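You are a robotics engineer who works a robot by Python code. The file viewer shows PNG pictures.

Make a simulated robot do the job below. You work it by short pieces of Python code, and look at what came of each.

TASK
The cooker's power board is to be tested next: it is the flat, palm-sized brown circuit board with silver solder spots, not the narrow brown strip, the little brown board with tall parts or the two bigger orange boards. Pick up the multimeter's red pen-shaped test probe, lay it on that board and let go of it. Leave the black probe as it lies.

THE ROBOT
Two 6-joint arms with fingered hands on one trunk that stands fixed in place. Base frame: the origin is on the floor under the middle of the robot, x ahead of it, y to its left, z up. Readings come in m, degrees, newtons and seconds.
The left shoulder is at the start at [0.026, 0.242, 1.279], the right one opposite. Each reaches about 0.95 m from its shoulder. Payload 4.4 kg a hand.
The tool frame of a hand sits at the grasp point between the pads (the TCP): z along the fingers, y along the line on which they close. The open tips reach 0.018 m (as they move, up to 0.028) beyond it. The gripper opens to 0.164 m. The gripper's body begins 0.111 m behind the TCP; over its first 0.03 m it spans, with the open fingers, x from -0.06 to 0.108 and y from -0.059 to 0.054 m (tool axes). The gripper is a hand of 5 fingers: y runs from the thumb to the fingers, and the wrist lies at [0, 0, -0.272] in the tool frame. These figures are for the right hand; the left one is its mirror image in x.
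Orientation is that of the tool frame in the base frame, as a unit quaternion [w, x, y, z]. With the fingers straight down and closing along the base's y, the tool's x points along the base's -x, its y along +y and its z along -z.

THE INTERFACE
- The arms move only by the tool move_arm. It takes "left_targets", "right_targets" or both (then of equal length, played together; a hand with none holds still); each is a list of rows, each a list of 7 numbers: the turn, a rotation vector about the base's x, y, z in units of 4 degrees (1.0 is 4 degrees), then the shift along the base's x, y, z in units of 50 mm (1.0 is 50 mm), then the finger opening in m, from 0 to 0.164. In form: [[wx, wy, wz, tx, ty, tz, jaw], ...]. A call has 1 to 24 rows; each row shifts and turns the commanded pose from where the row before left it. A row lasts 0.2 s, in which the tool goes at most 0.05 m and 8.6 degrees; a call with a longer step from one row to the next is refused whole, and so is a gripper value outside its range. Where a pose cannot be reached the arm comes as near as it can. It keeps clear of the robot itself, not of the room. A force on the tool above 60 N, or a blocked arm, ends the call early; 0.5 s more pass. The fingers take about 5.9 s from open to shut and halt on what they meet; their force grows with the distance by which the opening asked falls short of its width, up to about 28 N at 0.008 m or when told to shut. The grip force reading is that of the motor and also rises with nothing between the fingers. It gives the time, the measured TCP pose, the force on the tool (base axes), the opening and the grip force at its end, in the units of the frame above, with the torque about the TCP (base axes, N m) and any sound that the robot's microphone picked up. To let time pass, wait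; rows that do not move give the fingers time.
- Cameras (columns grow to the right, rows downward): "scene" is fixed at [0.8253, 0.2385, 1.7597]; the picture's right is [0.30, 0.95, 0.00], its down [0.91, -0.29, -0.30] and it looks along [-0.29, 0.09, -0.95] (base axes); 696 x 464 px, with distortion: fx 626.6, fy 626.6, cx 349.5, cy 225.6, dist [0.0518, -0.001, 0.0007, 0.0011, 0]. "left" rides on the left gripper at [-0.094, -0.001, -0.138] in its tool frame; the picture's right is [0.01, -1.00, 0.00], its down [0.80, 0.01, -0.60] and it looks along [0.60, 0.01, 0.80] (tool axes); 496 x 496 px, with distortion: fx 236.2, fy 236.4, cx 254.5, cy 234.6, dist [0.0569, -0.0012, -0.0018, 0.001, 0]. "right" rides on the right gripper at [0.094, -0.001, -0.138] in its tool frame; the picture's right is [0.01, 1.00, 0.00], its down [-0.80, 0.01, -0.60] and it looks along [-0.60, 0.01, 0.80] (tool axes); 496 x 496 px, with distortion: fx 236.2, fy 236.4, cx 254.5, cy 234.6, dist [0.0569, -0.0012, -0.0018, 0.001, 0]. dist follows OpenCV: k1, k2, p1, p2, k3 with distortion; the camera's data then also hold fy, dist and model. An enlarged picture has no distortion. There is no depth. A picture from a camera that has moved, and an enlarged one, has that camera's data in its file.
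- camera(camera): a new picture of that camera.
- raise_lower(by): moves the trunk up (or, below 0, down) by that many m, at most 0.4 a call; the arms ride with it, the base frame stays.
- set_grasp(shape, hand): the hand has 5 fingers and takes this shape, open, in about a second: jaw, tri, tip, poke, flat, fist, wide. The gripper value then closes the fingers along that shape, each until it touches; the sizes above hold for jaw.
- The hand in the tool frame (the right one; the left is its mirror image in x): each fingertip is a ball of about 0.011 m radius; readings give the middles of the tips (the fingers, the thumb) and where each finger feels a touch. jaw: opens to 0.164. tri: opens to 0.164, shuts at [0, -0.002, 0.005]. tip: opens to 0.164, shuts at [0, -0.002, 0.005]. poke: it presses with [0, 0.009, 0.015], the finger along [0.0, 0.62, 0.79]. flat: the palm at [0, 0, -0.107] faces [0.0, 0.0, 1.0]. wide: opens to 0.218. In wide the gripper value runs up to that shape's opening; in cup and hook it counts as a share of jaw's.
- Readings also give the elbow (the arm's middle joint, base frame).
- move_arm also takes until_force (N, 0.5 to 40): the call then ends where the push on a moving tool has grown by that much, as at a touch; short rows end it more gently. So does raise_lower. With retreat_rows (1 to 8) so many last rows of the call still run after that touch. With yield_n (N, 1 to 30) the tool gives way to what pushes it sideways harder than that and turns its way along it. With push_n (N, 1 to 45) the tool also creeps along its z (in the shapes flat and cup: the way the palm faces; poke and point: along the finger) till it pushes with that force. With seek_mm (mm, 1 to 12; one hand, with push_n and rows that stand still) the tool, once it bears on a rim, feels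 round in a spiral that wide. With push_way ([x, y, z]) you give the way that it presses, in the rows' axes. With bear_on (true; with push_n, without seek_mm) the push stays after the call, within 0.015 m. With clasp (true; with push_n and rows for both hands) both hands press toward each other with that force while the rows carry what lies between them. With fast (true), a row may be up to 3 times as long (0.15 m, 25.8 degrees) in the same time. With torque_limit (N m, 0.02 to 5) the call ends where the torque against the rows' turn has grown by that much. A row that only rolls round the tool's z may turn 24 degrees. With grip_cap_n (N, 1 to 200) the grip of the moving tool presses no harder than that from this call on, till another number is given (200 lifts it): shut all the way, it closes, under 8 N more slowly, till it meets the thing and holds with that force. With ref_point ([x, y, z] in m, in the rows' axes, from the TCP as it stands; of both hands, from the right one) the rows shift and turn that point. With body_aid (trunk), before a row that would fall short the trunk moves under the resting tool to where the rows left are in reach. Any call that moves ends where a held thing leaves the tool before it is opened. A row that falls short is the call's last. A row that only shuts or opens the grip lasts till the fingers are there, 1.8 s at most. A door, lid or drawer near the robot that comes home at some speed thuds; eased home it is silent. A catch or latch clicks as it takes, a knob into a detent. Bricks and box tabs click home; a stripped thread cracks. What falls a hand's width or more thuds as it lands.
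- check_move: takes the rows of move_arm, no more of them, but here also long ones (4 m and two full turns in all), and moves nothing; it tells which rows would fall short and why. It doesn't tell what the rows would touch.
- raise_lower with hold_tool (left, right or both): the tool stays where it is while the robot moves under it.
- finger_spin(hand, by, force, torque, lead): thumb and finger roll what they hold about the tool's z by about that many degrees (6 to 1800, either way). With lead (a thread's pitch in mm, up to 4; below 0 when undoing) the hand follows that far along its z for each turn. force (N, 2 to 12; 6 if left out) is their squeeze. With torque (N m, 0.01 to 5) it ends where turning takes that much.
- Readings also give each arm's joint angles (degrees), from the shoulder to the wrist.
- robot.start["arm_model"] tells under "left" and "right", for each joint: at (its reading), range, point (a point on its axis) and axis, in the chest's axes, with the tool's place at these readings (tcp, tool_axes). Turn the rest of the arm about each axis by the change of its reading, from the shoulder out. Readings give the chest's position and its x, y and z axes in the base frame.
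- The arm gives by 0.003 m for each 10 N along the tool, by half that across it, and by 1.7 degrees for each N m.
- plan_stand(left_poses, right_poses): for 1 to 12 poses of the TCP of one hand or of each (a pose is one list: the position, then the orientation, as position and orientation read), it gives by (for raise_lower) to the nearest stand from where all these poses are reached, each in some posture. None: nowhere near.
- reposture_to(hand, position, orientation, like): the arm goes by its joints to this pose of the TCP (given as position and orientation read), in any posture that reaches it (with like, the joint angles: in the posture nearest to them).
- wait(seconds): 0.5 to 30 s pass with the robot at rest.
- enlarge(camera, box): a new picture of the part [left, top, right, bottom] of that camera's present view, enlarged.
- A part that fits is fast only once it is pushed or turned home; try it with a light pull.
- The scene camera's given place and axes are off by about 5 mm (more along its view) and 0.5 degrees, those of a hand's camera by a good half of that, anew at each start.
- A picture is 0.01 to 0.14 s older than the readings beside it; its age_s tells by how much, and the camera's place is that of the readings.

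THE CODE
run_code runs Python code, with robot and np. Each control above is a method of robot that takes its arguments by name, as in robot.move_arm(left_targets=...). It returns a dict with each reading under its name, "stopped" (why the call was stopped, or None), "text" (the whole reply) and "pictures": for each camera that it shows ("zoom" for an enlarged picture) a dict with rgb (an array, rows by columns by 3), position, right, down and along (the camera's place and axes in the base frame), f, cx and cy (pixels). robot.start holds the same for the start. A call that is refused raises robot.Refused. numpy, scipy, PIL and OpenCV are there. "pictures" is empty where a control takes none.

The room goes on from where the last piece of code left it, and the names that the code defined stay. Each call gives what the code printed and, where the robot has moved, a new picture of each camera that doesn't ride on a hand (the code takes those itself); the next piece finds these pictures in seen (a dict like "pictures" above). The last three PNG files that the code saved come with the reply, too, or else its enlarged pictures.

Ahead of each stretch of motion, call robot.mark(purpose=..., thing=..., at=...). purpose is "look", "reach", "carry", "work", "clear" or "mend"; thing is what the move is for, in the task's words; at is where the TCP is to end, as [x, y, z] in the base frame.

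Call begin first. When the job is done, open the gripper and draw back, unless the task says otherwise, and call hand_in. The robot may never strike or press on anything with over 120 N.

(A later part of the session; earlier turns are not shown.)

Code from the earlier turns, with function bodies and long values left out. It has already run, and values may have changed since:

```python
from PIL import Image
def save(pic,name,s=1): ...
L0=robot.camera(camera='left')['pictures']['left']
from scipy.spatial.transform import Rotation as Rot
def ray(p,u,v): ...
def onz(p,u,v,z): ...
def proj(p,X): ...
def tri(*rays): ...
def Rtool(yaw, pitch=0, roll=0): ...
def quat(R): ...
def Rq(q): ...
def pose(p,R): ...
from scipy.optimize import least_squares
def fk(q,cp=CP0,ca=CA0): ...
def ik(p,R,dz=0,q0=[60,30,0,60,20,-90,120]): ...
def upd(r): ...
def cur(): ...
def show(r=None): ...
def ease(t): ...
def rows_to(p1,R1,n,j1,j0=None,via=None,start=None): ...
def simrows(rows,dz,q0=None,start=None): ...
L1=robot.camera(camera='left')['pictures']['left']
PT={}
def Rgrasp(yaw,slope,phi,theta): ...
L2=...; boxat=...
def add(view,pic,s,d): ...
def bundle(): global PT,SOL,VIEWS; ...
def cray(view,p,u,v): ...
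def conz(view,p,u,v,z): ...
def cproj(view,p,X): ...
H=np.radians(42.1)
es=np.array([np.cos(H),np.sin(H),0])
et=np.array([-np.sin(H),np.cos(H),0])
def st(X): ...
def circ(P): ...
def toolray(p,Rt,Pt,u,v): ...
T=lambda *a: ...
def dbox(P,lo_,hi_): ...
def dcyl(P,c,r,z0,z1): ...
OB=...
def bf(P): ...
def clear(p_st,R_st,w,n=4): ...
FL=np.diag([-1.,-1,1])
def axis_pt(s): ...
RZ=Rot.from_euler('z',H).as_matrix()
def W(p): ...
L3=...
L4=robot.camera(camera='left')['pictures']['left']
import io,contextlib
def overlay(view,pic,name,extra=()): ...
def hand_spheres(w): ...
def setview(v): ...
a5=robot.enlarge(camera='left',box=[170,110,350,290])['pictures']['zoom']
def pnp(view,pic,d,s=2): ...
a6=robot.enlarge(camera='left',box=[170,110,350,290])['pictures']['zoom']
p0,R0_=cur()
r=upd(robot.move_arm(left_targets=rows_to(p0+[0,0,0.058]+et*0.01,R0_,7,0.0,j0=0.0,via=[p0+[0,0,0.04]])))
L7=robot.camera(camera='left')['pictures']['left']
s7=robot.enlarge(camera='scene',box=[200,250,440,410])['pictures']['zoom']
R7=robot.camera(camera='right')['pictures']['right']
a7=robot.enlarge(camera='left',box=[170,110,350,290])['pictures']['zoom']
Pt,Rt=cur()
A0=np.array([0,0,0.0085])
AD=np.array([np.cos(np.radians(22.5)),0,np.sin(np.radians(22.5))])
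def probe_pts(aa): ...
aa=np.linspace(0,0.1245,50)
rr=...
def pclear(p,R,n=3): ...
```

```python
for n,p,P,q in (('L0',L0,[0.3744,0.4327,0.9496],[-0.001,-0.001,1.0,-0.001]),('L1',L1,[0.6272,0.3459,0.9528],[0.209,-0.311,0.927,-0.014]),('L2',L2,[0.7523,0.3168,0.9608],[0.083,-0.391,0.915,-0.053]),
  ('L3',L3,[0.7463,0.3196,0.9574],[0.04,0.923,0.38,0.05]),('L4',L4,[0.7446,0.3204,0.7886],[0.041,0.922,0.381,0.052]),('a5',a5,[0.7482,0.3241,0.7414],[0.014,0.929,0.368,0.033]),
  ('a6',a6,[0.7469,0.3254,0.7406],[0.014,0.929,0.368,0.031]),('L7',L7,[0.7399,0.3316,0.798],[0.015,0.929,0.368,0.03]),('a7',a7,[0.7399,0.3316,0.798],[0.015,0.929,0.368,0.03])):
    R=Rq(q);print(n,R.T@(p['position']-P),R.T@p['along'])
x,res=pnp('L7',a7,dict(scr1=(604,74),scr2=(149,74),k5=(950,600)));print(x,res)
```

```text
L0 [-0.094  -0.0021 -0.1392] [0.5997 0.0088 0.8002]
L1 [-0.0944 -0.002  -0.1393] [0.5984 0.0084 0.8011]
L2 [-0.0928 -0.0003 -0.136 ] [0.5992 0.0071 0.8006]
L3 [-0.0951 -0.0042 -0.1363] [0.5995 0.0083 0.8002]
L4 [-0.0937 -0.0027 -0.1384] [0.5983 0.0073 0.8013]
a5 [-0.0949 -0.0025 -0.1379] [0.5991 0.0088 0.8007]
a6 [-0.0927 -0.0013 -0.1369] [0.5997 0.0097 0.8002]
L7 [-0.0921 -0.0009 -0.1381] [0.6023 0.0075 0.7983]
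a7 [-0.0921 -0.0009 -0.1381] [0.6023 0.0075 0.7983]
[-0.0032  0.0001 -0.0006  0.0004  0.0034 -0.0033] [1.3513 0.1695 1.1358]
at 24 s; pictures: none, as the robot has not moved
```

```python
RPs=Rgrasp(23,8,-19,22.5)@FL;pps=np.array([0.081,0.1135,0.7425])-RPs@A0
RP=RZ@RPs;PP=W(pps)
PH=PP+[0,0,0.038]-es*0.003
p0,R0_=cur()
rows=rows_to(PH,RP,13,0.0,j0=0.0,via=[p0+et*0.03+[0,0,0.012],PH+[0,0,0.025]-es*0.004])
def pathclear(rows,w=0.004,probe=True):
    p,R=cur()
    for x in rows:
        p=p+np.array(x[3:6])*0.05;R=Rot.from_rotvec(np.array(x[:3])*4,degrees=True).as_matrix()@R
        print(st(p),clear(st(p),RZ.T@R,max(w,x[6]),2),pclear(st(p),RZ.T@R,1) if probe else '')
pathclear(rows)
c=robot.check_move(left_targets=rows);print(c['text'])
print(robot.check_move(left_targets=rows+rows_to(PP,RP,4,0,j0=0,start=(PH,RP)))['text'])
```

```text
[0.0606 0.0105 0.7985] [(19.0, 'heater', 3), (25.2, 'term', 3)] [(6.3, 'heater', 0.124)]
[0.0607 0.0147 0.8   ] [(18.8, 'heater', 3), (29.1, 'term', 3)] [(4.3, 'heater', 0.124)]
[0.0611 0.0224 0.8021] [(18.8, 'heater', 3), (36.1, 'rim', 0)] [(1.1, 'heater', 0.124)]
[0.0619 0.0338 0.8044] [(19.7, 'heater', 3), (38.4, 'rim', 0)] [(3.2, 'heater', 0.124)]
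[0.0633 0.0484 0.8062] [(21.5, 'heater', 3), (40.7, 'rim', 0)] [(6.6, 'heater', 0.124)]
[0.0652 0.065  0.8071] [(23.5, 'heater', 3), (42.7, 'rim', 0)] [(9.0, 'heater', 0.124)]
[0.0674 0.0813 0.8065] [(24.8, 'heater', 3), (43.9, 'rim', 0)] [(10.2, 'heater', 0.124)]
[0.0697 0.0954 0.8043] [(25.4, 'heater', 3), (44.3, 'rim', 0)] [(12.5, 'heater', 0.124)]
[0.0717 0.1056 0.8007] [(25.2, 'heater', 3), (43.9, 'rim', 0)] [(16.2, 'heater', 0.124)]
[0.0732 0.1116 0.7964] [(24.4, 'heater', 3), (43.2, 'rim', 0)] [(19.4, 'heater', 0.124)]
[0.0742 0.1143 0.7923] [(23.0, 'heater', 3), (40.3, 'k2', 4)] [(21.4, 'heater', 0.124)]
[0.0748 0.115  0.7894] [(21.7, 'heater', 3), (37.4, 'k2', 4)] [(22.3, 'heater', 0.124)]
[0.075  0.115  0.7883] [(21.2, 'heater', 3), (36.4, 'k2', 4)] [(22.6, 'heater', 0.124)]
every row is in reach
left fingertips at the last pose, as now bent (base frame): [[0.682, 0.377, 0.776], [0.69, 0.404, 0.783], [0.698, 0.43, 0.79], [0.707, 0.457, 0.797], [0.668, 0.427, 0.781]]
every row is in reach
left fingertips at the last pose, as now bent (base frame): [[0.684, 0.379, 0.738], [0.692, 0.406, 0.745], [0.701, 0.432, 0.752], [0.709, 0.459, 0.759], [0.67, 0.429, 0.743]]
at 24 s; pictures: scene
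```

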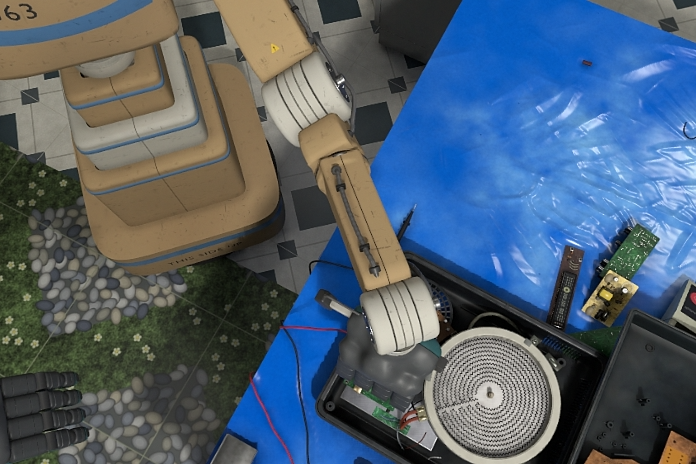

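```python
rows=rows_to(PH,RP,13,0.0,j0=0.0,via=[p0+et*0.018+[0,0,0.028],PH+[0,0,0.03]-es*0.004])
pathclear(rows)
c=robot.check_move(left_targets=rows);print(c['text'][:40])
if c['text'].startswith('every'):
    robot.mark(purpose='carry',thing='red test probe to the power board',at=[float(x) for x in PP])
    r=upd(robot.move_arm(left_targets=rows));show(r)
    setview('L8')
    L8=robot.camera(camera='left')['pictures']['left'];save(L8,'L8.png',2)
    a8=robot.enlarge(camera='left',box=[170,100,360,290])['pictures']['zoom']
    overlay('L8',a8,'ov8.png',[PT[n] for n in('a','b','k1','k2','k3','s1','s2')])
    print(PH,quat(RP))
```

```text
[0.0606 0.01   0.7992] [(19.6, 'heater', 3), (25.4, 'term', 3)] [(6.4, 'heater', 0.124)]
[0.0607 0.0129 0.8025] [(21.1, 'heater', 3), (29.8, 'term', 3)] [(4.8, 'heater', 0.124)]
[0.0611 0.0189 0.8069] [(23.4, 'heater', 3), (37.5, 'term', 3)] [(5.0, 'heater', 0.124)]
[0.0619 0.029  0.8113] [(26.5, 'heater', 3), (44.8, 'rim', 0)] [(10.1, 'heater', 0.124)]
[0.0633 0.0431 0.8144] [(29.5, 'heater', 3), (48.2, 'rim', 0)] [(14.7, 'heater', 0.124)]
[0.0652 0.06   0.8154] [(31.5, 'heater', 3), (50.0, 'rim', 0)] [(17.3, 'heater', 0.124)]
[0.0674 0.0774 0.8138] [(31.6, 'heater', 3), (50.1, 'rim', 0)] [(17.3, 'heater', 0.124)]
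[0.0697 0.0929 0.8099] [(30.3, 'heater', 3), (48.8, 'rim', 0)] [(16.4, 'heater', 0.124)]
[0.0717 0.1043 0.8045] [(28.2, 'heater', 3), (46.7, 'rim', 0)] [(17.5, 'heater', 0.124)]
[0.0732 0.1111 0.7985] [(25.9, 'heater', 3), (44.6, 'rim', 0)] [(19.6, 'heater', 0.124)]
[0.0742 0.1142 0.7932] [(23.6, 'heater', 3), (41.2, 'k2', 4)] [(21.4, 'heater', 0.124)]
[0.0748 0.1149 0.7896] [(21.9, 'heater', 3), (37.6, 'k2', 4)] [(22.3, 'heater', 0.124)]
[0.075  0.115  0.7883] [(21.2, 'heater', 3), (36.4, 'k2', 4)] [(22.6, 'heater', 0.124)]
every row is in reach
left fingertips at
stopped None
time 26.6
left_position [0.6813, 0.4215, 0.7881]
left_orientation [0.065, 0.801, 0.562, 0.194]
left_wrist_force [-0.2, -0.6, -0.4]
left_ft_torque [0.0, 0.03, -0.01]
left_grip_width 0.0028
left_grasp_force 7.7
left_fingertips [[-0.0435, 0.0124, 0.0073], [-0.0141, 0.0125, 0.0069], [0.0136, 0.0122, 0.0074], [0.0436, 0.0124, 0.0065], [-0.0003, -0.0154, 0.0035]]
left_joint angles [39.5, 36.3, 0.0, 86.5, 27.6, -98.5, -13.1]
chest position [0.0303, 0.0022, 1.1065]
left_touch [None, [-0.013, 0.0044, 0.0042], [0.0159, 0.004, 0.012], None, [-0.0022, -0.0047, 0.0067]]
[0.6796 0.4198 0.7883] [0.06725511754486671, 0.8013577347487983, 0.5630074506934468, 0.19059155434060285]
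at 27 s; pictures: scene, L8.png, ov8.png
```

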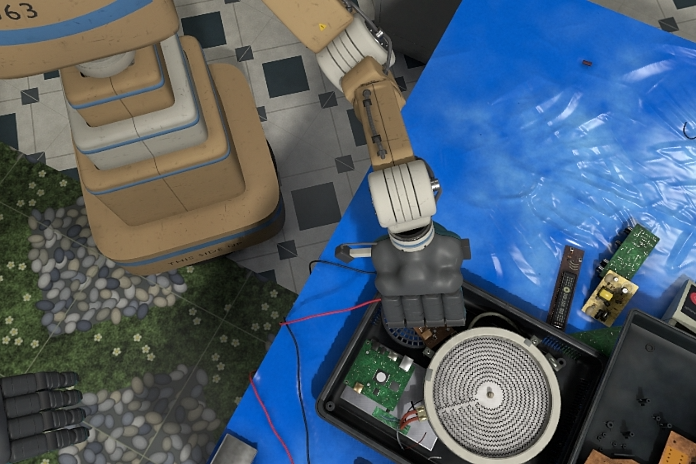

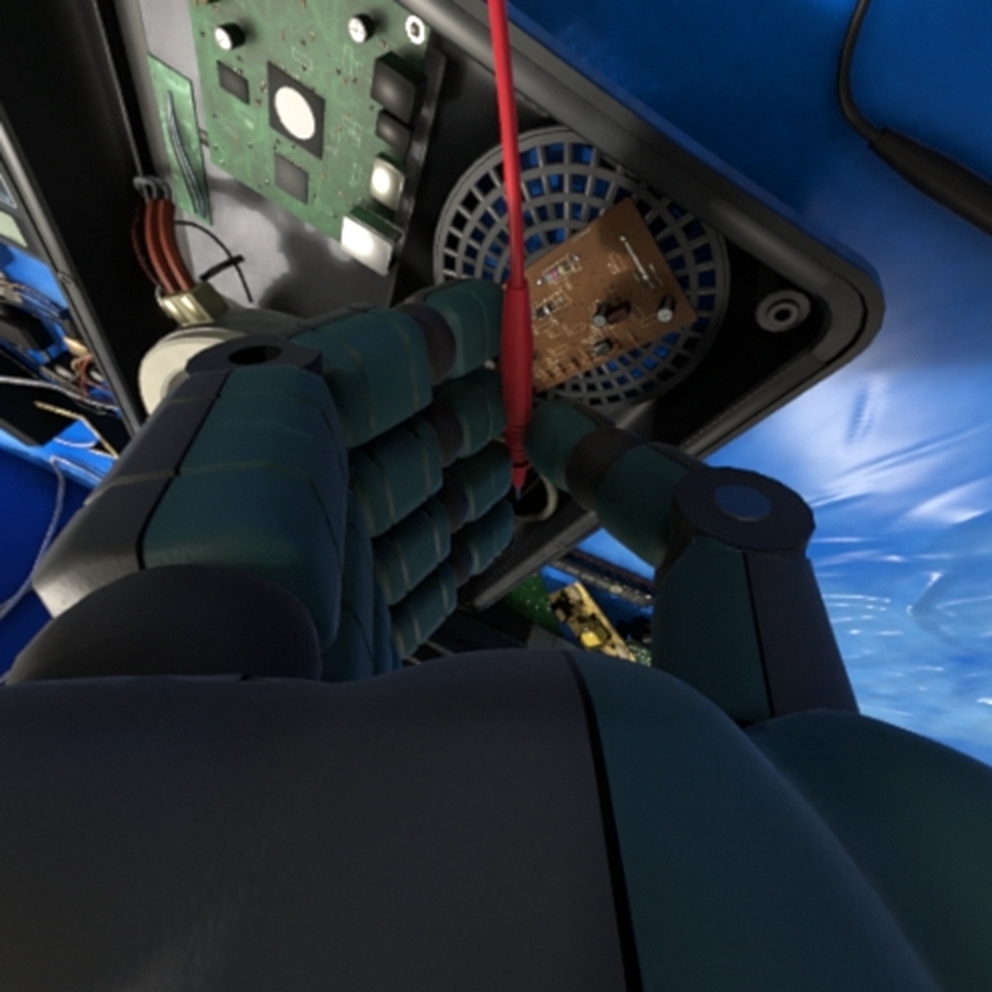

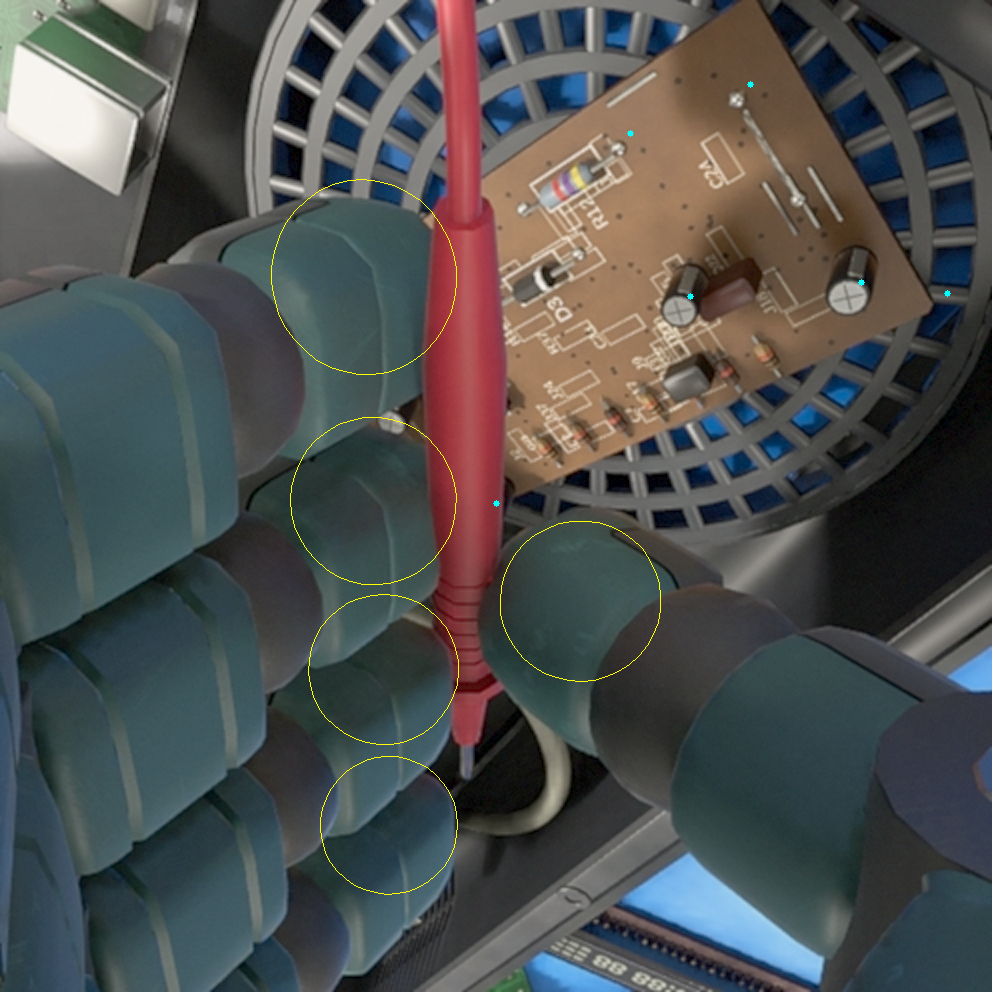

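```python
CM=np.array([-0.0935,0.0025,-0.1395])
def true_tcp(view,pic,d):
    x,res=pnp(view,pic,d);print('pnp',x,res)
    return pic['position']+SOL[view][:3]+x[:3]-Rot.from_rotvec(x[3:]).apply(cur()[1]@CM)
tt=true_tcp('L8',a8,dict(s1=(736,100),s2=(618,149),s3=(523,210),s4=(579,254),k1=(846,296),k2=(679,310),a=(936,308)))
print(tt,cur()[0],st(tt),st(PP))
off=0.6*(cur()[0]-tt);print(off)
assert np.linalg.norm(off)<0.004
tgt=PP+off-es*0.0005
rows=rows_to(tgt,RP,10,0.0,j0=0.0)
r=upd(robot.move_arm(left_targets=rows,until_force=2.5));show(r);print(tgt)
setview('L9')
L9=robot.camera(camera='left')['pictures']['left'];save(L9,'L9.png',2)
a9=robot.enlarge(camera='left',box=[180,90,390,300])['pictures']['zoom']
overlay('L9',a9,'ov9.png',[PT[n] for n in('a','b','k1','k2','k3','s1','s2')])
s9=robot.enlarge(camera='scene',box=[330,255,495,365])['pictures']['zoom'];save(s9,'s9.png',1.5)
```

```text
pnp [-0.0017 -0.0009 -0.0012 -0.0011  0.0009 -0.0004] [0.6928 0.3601 0.246  0.6692 1.0853 0.0527 1.2561]
[0.6797 0.4209 0.7892] [0.6813 0.4215 0.7881] [0.0758 0.1158 0.7892] [0.078  0.115  0.7503]
[ 0.001   0.0004 -0.0007]
stopped None
time 28.9
left_position [0.681, 0.4207, 0.7519]
left_orientation [0.068, 0.801, 0.564, 0.189]
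left_wrist_force [0.1, -0.2, 0.2]
left_ft_torque [0.02, -0.01, -0.02]
left_grip_width 0.0028
left_grasp_force 7.9
left_fingertips [[-0.0435, 0.0124, 0.0073], [-0.0141, 0.0125, 0.0069], [0.0136, 0.0122, 0.0074], [0.0436, 0.0124, 0.0065], [-0.0003, -0.0154, 0.0035]]
left_joint angles [37.4, 34.5, 0.0, 83.7, 26.3, -94.1, -14.3]
chest position [0.0302, 0.0022, 1.1065]
left_touch [None, [-0.0124, 0.0042, 0.004], [0.0158, 0.0055, 0.0122], None, [-0.0027, -0.0049, 0.0071]]
[0.6824 0.4218 0.7496]
at 29 s; pictures: scene, L9.png, ov9.png, s9.png
```

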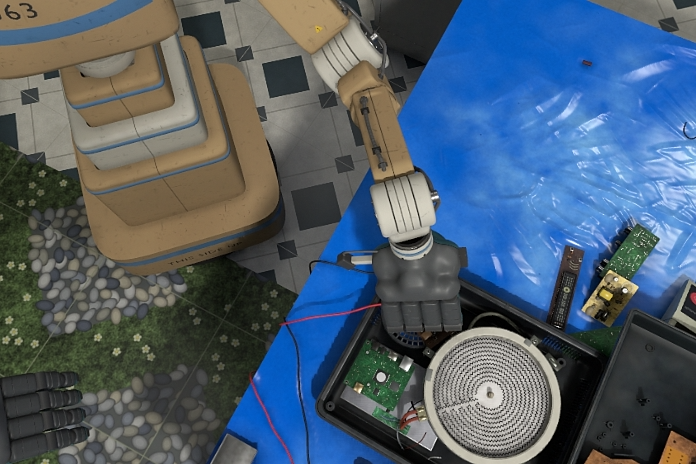

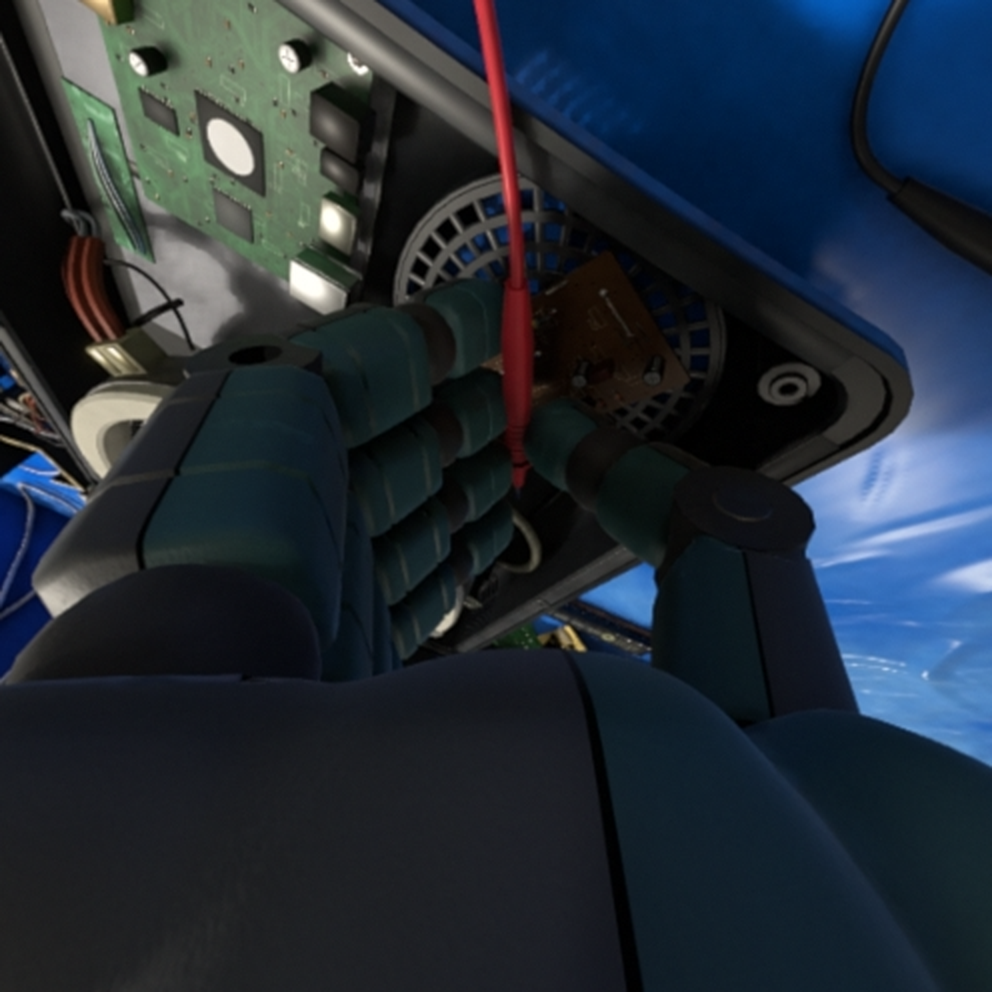

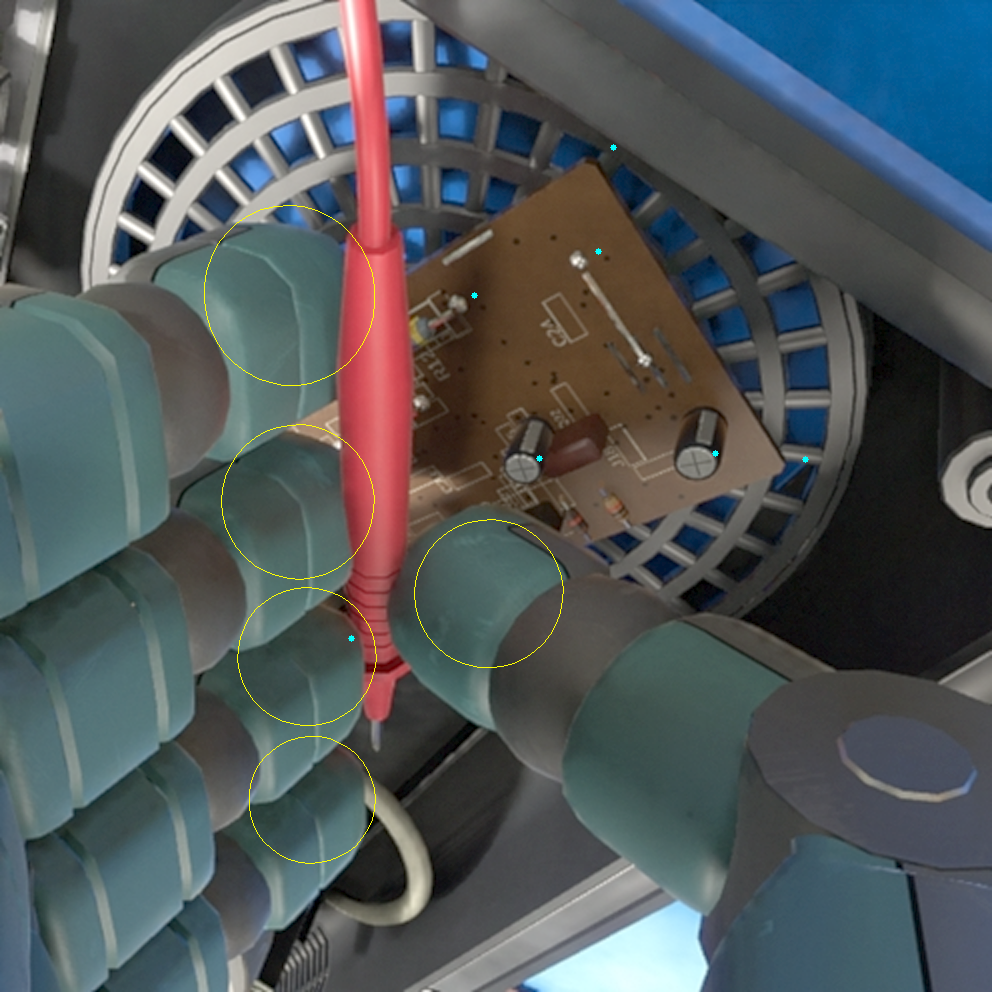

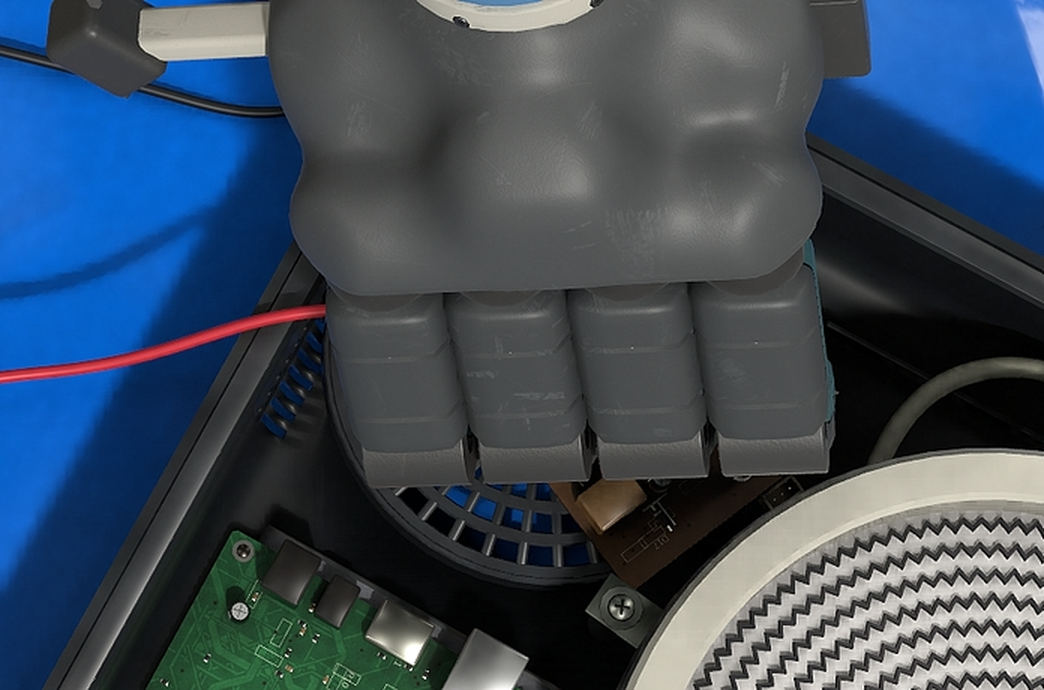

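```python
tt=true_tcp('L9',a9,dict(s1=(578,260),s2=(458,304),s4=(420,403),k1=(695,460),k2=(522,464),a=(786,468),b=(593,155)))
Rs=RZ.T@cur()[1]
print(st(tt),st(cur()[0]),st(PP));print(clear(st(tt),Rs,0.004,5),clear(st(tt),Rs,0.018,5),pclear(st(tt),Rs))
print(probe_pts([0,0.055,0.065,0.0835,0.1075,0.1245])@Rs.T+st(tt))
```

```text
pnp [-0.0022  0.0001 -0.0009 -0.0015  0.0011  0.0011] [0.3841 1.284  0.6585 0.6943 0.9327 1.0009 1.1897]
[0.0773 0.1156 0.7515] [0.0767 0.1147 0.7519] [0.078  0.115  0.7503]
[(5.7, 'brown', 4), (5.8, 'k2', 4), (7.5, 'grille', 0), (8.7, 'heater', 3), (9.4, 'lrim', 4)] [(3.4, 'brown', 4), (3.7, 'heater', 3), (4.7, 'k2', 4), (5.4, 'grille', 4), (5.4, 'lrim', 4)] [(6.6, 'k3', 0.097), (11.2, 'brown', 0.084), (13.2, 'grille', 0.084)]
[[0.0211 0.0889 0.753 ]
 [0.0712 0.1102 0.7451]
 [0.0803 0.1141 0.7437]
 [0.0971 0.1213 0.741 ]
 [0.119  0.1306 0.7376]
 [0.1344 0.1372 0.7352]]
at 29 s; pictures: none, as the robot has not moved
```

```python
r=upd(robot.move_arm(left_targets=[[0,0,0,0.008,0,-0.035,0.0],[0,0,0,0.006,0,-0.025,0.0]],until_force=2.5));print(r['stopped'],r['left_position'],r['left_wrist_force'])
robot.mark(purpose='clear',thing='red test probe',at=[float(x) for x in cur()[0]+[-0.05,0.02,0.14]])
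r=upd(robot.move_arm(left_targets=[[0,0,0,0,0,0.003,0.008],[0,0,0,-0.008,0.004,0.012,0.013],[0,0,0,-0.012,0.006,0.015,0.018],[0,0,0,0,0,0,0.018],[0,0,0,0,0,0,0.018]]));show(r)
setview('L10')
L10=robot.camera(camera='left')['pictures']['left'];save(L10,'L10.png',2)
a10=robot.enlarge(camera='left',box=[180,90,390,300])['pictures']['zoom']
overlay('L10',a10,'ov10.png',[PT[n] for n in('a','b','k1','k2','k3','s1','s2')])
```

```text
stopped in row 2 (left hand): the force on the tool changed by as much as was asked; the commanded pose now lies on the row's line, as far along as the tool got [0.6823, 0.4189, 0.7501] [0.3, 0.1, 2.2]
stopped None
time 31.9
left_position [0.6813, 0.4212, 0.7518]
left_orientation [0.068, 0.802, 0.563, 0.19]
left_wrist_force [1.1, -1.0, 3.7]
left_ft_torque [0.01, 0.08, 0.01]
left_grip_width 0.0207
left_grasp_force 0.1
left_fingertips [[-0.0433, 0.0206, 0.0068], [-0.0147, 0.0199, 0.0068], [0.0144, 0.0197, 0.0065], [0.0429, 0.0197, 0.0068], [-0.0003, -0.0266, 0.0027]]
left_joint angles [37.5, 34.5, 0.0, 83.9, 26.3, -94.3, -14.3]
chest position [0.0299, 0.0018, 1.1065]
left_touch [None, None, None, None, [-0.0046, -0.0334, 0.0151]]
at 32 s; pictures: scene, L10.png, ov10.png
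```

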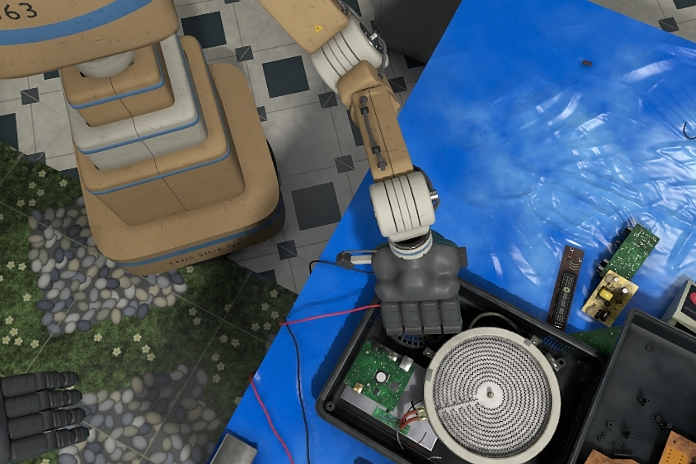

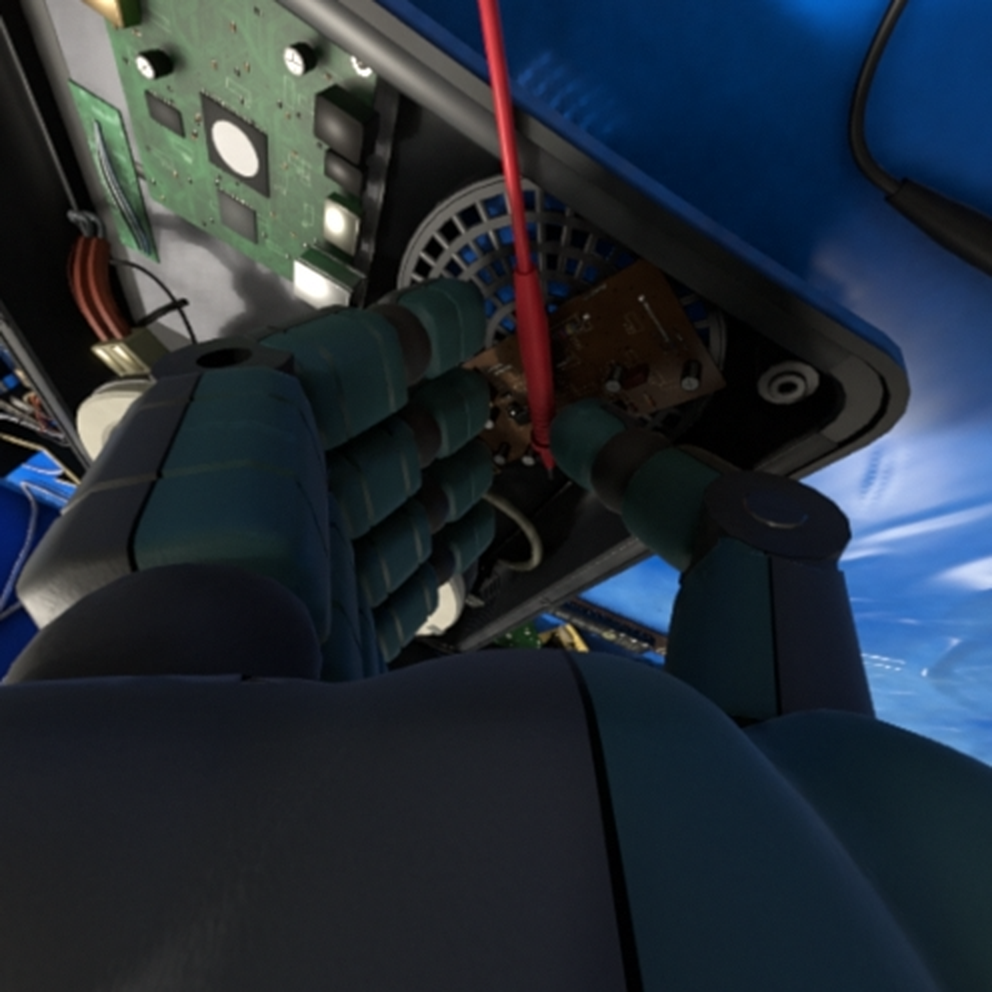

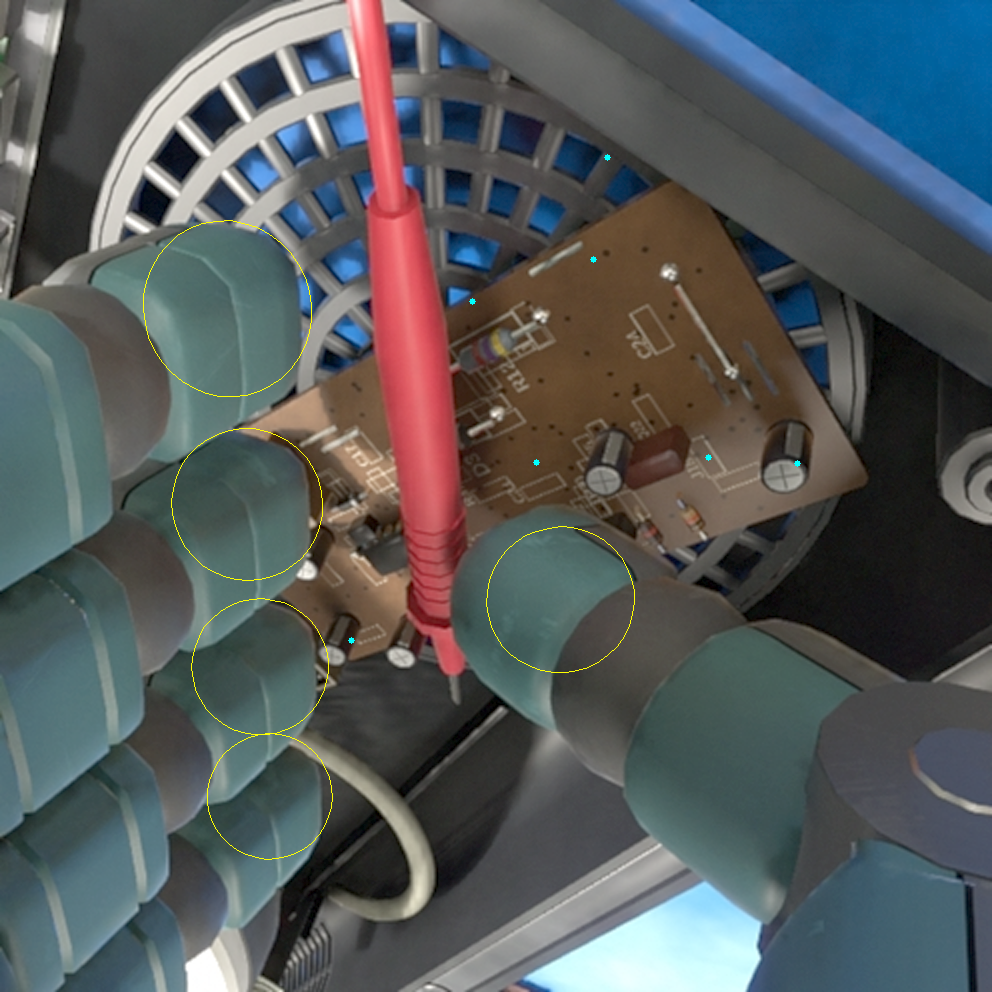

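```python
x,res=pnp('L10',L10,dict(cap1=(295,64),cap2=(147,66)));print(x,res)
SOL['L10']=SOL['L10']+np.array([-0.001,0,-0.0007,-0.001,0.001,0.001])
def fitprobe(obs):
    def f(x):
        d=np.array([np.cos(x[3])*np.cos(x[4]),np.sin(x[3])*np.cos(x[4]),-np.sin(x[4])]);out=[]
        for view,pic,s,a,u,v in obs: out+=list(cproj(view,pic,x[:3]+a*d)-[(u+.5)/s-.5,(v+.5)/s-.5])
        return np.array(out)
    s_=least_squares(f,np.r_[W([0.02,0.09,0.74]),1.15,0.1],x_scale=0.01);x=s_.x
    d=np.array([np.cos(x[3])*np.cos(x[4]),np.sin(x[3])*np.cos(x[4]),-np.sin(x[4])])
    print('res',s_.fun.round(1),'heading',np.degrees(x[3]-H),'slope',np.degrees(x[4]))
    return np.array([st(x[:3]+a*d) for a in (0,0.055,0.062,0.0835,0.1075,0.1245)])
print(fitprobe([('L10',a10,2,0,394,203),('L10',a10,2,0.0835,432,606),('L10',a10,2,0.1075,452,668),('L10',a10,2,0.1245,457,703)]))
for n,(u,v) in dict(s1=(669,272),s2=(541,316),s4=(497,413),k1=(783,472),k2=(604,477),a=(870,484),k3=(402,657),k4=(334,654)).items():
    print(n,st(conz('L10',a10,u/2,v/2,PT[n][2])),st(PT[n]))
```

```text
[-0.0028  0.0001  0.0001 -0.0005 -0.0002  0.002 ] [1.6162 1.7242]
res [-0.8  0.1  4.5 -0.3 -1.7 -0.3 -2.   0.5] heading 27.817141330040286 slope 15.885979481448896
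[[0.0141 0.0882 0.7582]
 [0.0609 0.1129 0.7432]
 [0.0669 0.116  0.7413]
 [0.0852 0.1257 0.7354]
 [0.1056 0.1364 0.7288]
 [0.12   0.1441 0.7242]]
s1 [0.0225 0.1219 0.7239] [0.0281 0.1124 0.7239]
s2 [0.0377 0.1121 0.7238] [0.0432 0.1024 0.7238]
s4 [0.0553 0.1155 0.7238] [0.061  0.106  0.7238]
k1 [0.032  0.1493 0.7325] [0.0377 0.14   0.7325]
k2 [0.0485 0.1319 0.7321] [0.0542 0.1223 0.7321]
a [0.0319 0.1634 0.7235] [0.0368 0.1534 0.7235]
k3 [0.1061 0.1278 0.7319] [0.1112 0.1178 0.7319]
k4 [0.1157 0.1177 0.7316] [0.1209 0.1076 0.7316]
at 32 s; pictures: none, as the robot has not moved
```

```python
p0,R0_=cur()
PE=p0+np.array([-0.055,0.03,0.115])
rows=rows_to(PE,R0_,11,0.0207,j0=0.0207,via=[p0+[0,0,0.03],p0+[-0.005,0.005,0.08]])
pathclear(rows,probe=False)
c=robot.check_move(left_targets=rows);print(c['text'][:200])
if c['text'].startswith('every'):
    robot.mark(purpose='clear',thing='red test probe',at=[float(x) for x in PE])
    r=upd(robot.move_arm(left_targets=rows));show(r)
    setview('L11')
    L11=robot.camera(camera='left')['pictures']['left'];save(L11,'L11.png',2)
    a11=robot.enlarge(camera='left',box=boxat(L11,W([0.06,0.115,0.73]),75))['pictures']['zoom'];save(a11,'a11.png',2)
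    s11=robot.enlarge(camera='scene',box=[355,270,475,350])['pictures']['zoom'];save(s11,'s11.png',1.5)
```

```text
[0.0772 0.1149 0.7536] [(2.9, 'heater', 3), (5.1, 'brown', 4)] 
[0.0772 0.1151 0.7593] [(3.8, 'heater', 3), (9.2, 'k2', 4)] 
[0.0771 0.1157 0.7689] [(5.7, 'heater', 3), (17.1, 'k2', 4)] 
[0.0766 0.1177 0.7824] [(14.0, 'heater', 3), (27.3, 'lrim', 4)] 
[0.0755 0.1218 0.7987] [(29.0, 'heater', 3), (38.1, 'lrim', 4)] 
[0.0732 0.1289 0.8163] [(47.4, 'heater', 3), (48.8, 'lrim', 4)] 
[0.0697 0.139  0.8331] [(61.0, 'lrim', 4), (66.7, 'heater', 3)] 
[0.0654 0.1509 0.8475] [(73.3, 'lrim', 4), (84.6, 'heater', 2)] 
[0.061  0.1625 0.8582] [(83.7, 'lrim', 4), (94.9, 'rim', 0)] 
[0.0577 0.1709 0.8647] [(90.1, 'lrim', 4), (100.1, 'rim', 0)] 
[0.0565 0.174  0.8668] [(92.3, 'lrim', 4), (101.8, 'rim', 0)] 
every row is in reach
left fingertips at the last pose, as now bent (base frame): [[0.634, 0.405, 0.857], [0.643, 0.431, 0.863], [0.651, 0.457, 0.87], [0.659, 0.484, 0.876], [0.605, 0.46, 0.855]]
stopped None
time 34.4
left_position [0.6262, 0.4519, 0.8658]
left_orientation [0.068, 0.801, 0.563, 0.19]
left_wrist_force [-0.4, 0.2, 0.0]
left_ft_torque [-0.03, 0.02, 0.03]
left_grip_width 0.0193
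left_grasp_force 0.0
left_fingertips [[-0.0424, 0.0214, 0.007], [-0.0133, 0.021, 0.007], [0.0145, 0.0212, 0.0067], [0.0427, 0.0208, 0.0076], [-0.0006, -0.0254, 0.0038]]
left_joint angles [37.5, 50.2, 0.0, 97.7, 43.4, -105.3, -6.2]
chest position [0.0287, 0.0018, 1.1068]
at 34 s; pictures: scene, L11.png, a11.png, s11.png
```

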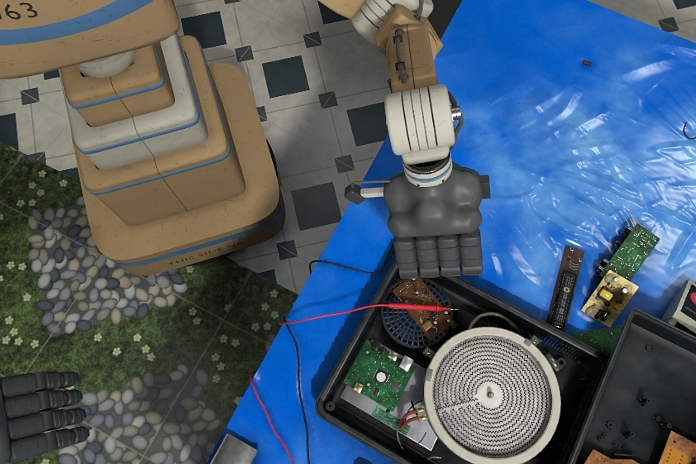

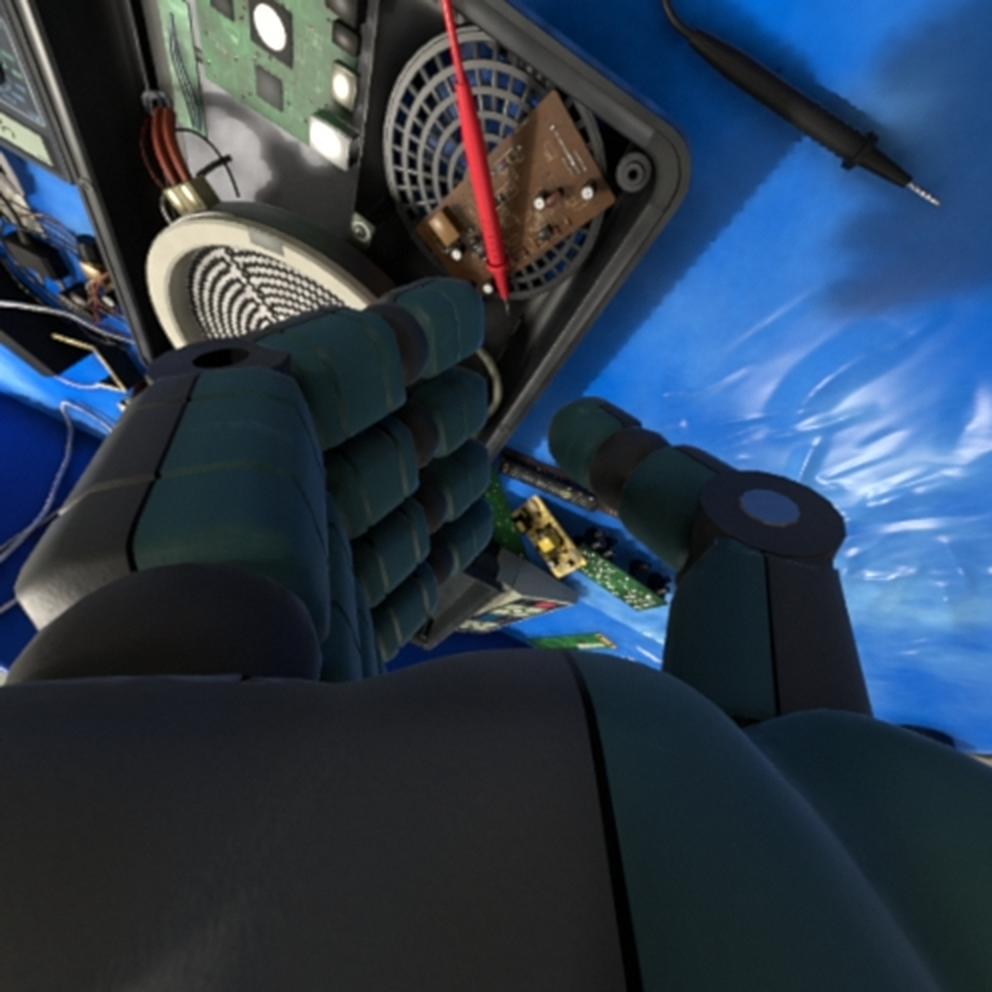

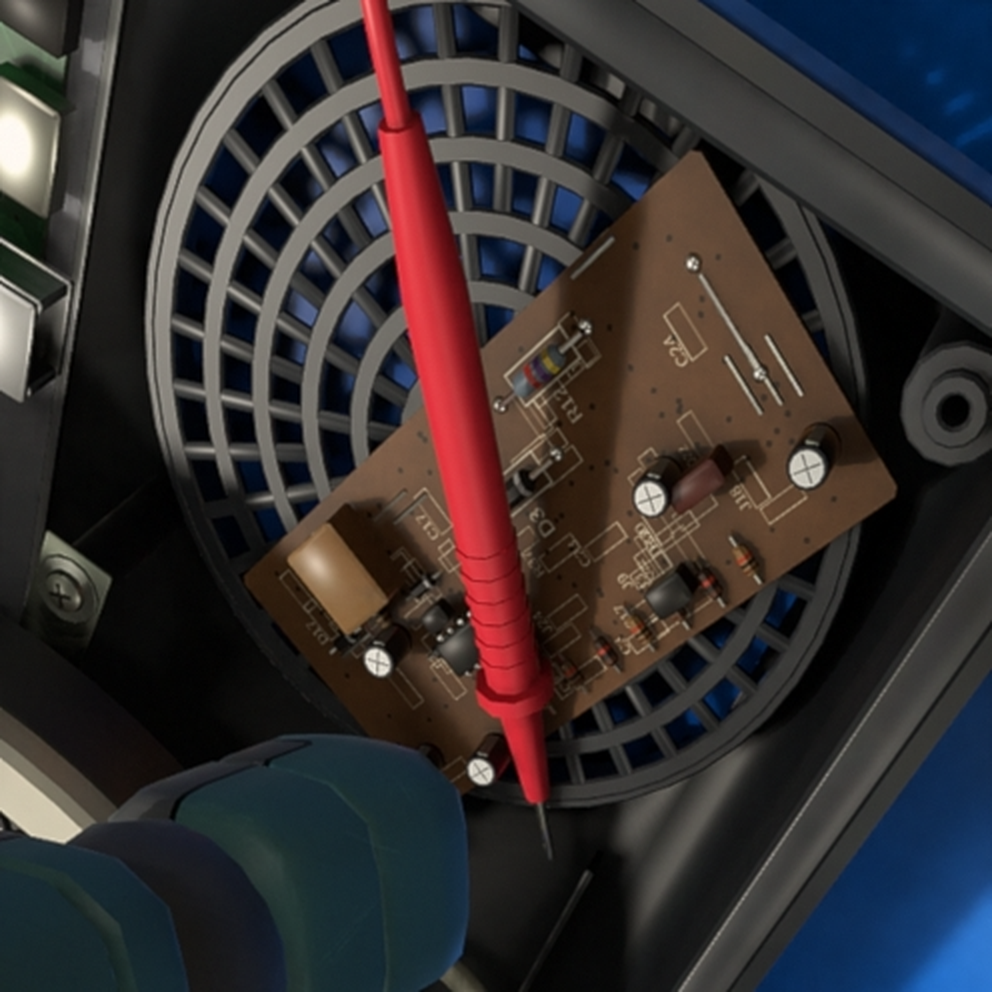

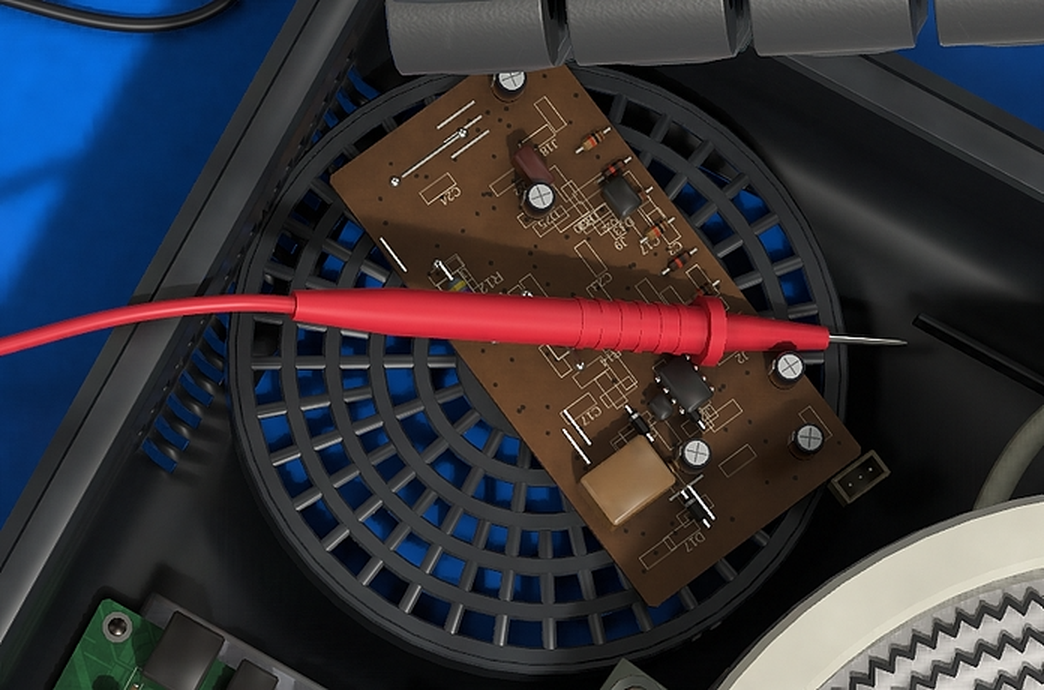

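```python
add('S',s11,1.5,dict(n_rear=(295,305),n_nose=(829,338),n_tip=(907,343),n_collar=(712,331),n_s1=(395,181),n_s2=(438,264),n_k2=(539,197),n_k3=(790,367),n_k5=(696,454),n_c=(653,608),n_b=(329,177),scr1=(116,627),n_k1=(511,78)))
add('L11',a11,2,dict(n_rear=(398,122),n_nose=(537,800),n_tip=(551,860),n_collar=(514,689),n_s1=(693,263),n_s2=(585,327),n_k2=(651,497),n_k3=(481,770),n_k5=(378,661),n_c=(242,577),n_b=(697,148),screw=(61,592),n_k1=(807,467),eth2=(24,402)))
add('L11',L11,2,dict(bt=(941,206),bn=(908,181),eth3=(310,143)))
with contextlib.redirect_stdout(io.StringIO()) as o_: bundle()
for l in o_.getvalue().splitlines():
    if l.startswith('n_') or l.split()[0] in('bt','bn','screw','eth2'): print(l,st(PT[l.split()[0]]))
print(fitprobe([('L11',a11,2,0,398,122),('L11',a11,2,0.1075,537,800),('L11',a11,2,0.1245,551,860),('S',s11,1.5,0,295,305),('S',s11,1.5,0.1075,829,338),('S',s11,1.5,0.1245,907,343)]))
u,v=proj(L11,PT['n_collar'])
c11=robot.enlarge(camera='left',box=[int(u)-42,int(v)-50,int(u)+42,int(v)+34])['pictures']['zoom']
Image.fromarray((255*(c11['rgb']/255.)**0.65).astype(np.uint8)).resize((992,992),Image.LANCZOS).save('c11.png')
e11=robot.enlarge(camera='scene',box=[200,240,470,420])['pictures']['zoom'];save(e11,'e11.png',1.5)
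```

```text
screw [0.7438 0.3997 0.75  ] [0.6 0.4 2. ] [0.9 0.8 0.6 1.  0.7] [0.1095 0.0568 0.75  ]
eth2 [0.7465 0.3757 0.7315] [0.6 0.4 2. ] [1.  0.5 0.8 0.9 0.7] [0.0954 0.0372 0.7315]
bt [0.4888 0.4742 0.7126] [0.7 0.7 2.5] [0.7 1.1 0.8] [-0.0297  0.2831  0.7126]
bn [0.5007 0.4619 0.7101] [0.6 0.7 2.5] [1.9 0.7 1. ] [-0.0291  0.266   0.7101]
n_rear [0.655  0.3624 0.7553] [0.6 0.4 2. ] [0.4 0.2] [0.0186 0.0887 0.7553]
n_nose [0.6878 0.462  0.7281] [0.6 0.5 2.1] [0.8 0.5] [0.1097 0.1406 0.7281]
n_tip [0.6927 0.4768 0.7229] [0.7 0.5 2.1] [0.4 0.3] [0.1233 0.1483 0.7229]
n_collar [0.6805 0.4396 0.7339] [0.6 0.5 2. ] [0.1 0. ] [0.0893 0.1289 0.7339]
n_s1 [0.6334 0.3919 0.7281] [0.6 0.4 2.1] [0. 0.] [0.0224 0.1251 0.7281]
n_s2 [0.6513 0.3946 0.7278] [0.6 0.4 2. ] [0. 0.] [0.0375 0.1151 0.7278]
n_k2 [0.6461 0.4165 0.7361] [0.6 0.5 2. ] [0.7 0.4] [0.0483 0.1348 0.7361]
n_k3 [0.6918 0.4512 0.7355] [0.6 0.5 2. ] [0.1 0. ] [0.1054 0.13   0.7355]
n_k5 [0.702  0.4286 0.7356] [0.6 0.4 2. ] [0.9 0.6] [0.0979 0.1063 0.7356]
n_c [0.7262 0.4121 0.7266] [0.6 0.4 2. ] [0.1 0.1] [0.1047 0.0778 0.7266]
n_b [0.6288 0.3799 0.7283] [0.6 0.4 2.1] [0. 0.] [0.0109 0.1193 0.7283]
n_k1 [0.6224 0.4189 0.7363] [0.6 0.5 2.1] [0.1 0.1] [0.0323 0.1525 0.7363]
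res [ 0.6  0.8 -0.4 -2.  -0.5  1.8  0.1  0.6 -1.7 -0.3  0.7 -0.4] heading 29.686335502183805 slope 14.47663235624677
[[0.0188 0.0887 0.7548]
 [0.0651 0.1151 0.7411]
 [0.071  0.1185 0.7393]
 [0.089  0.1288 0.734 ]
 [0.1092 0.1403 0.728 ]
 [0.1235 0.1484 0.7237]]
at 34 s; pictures: c11.png, e11.png
```

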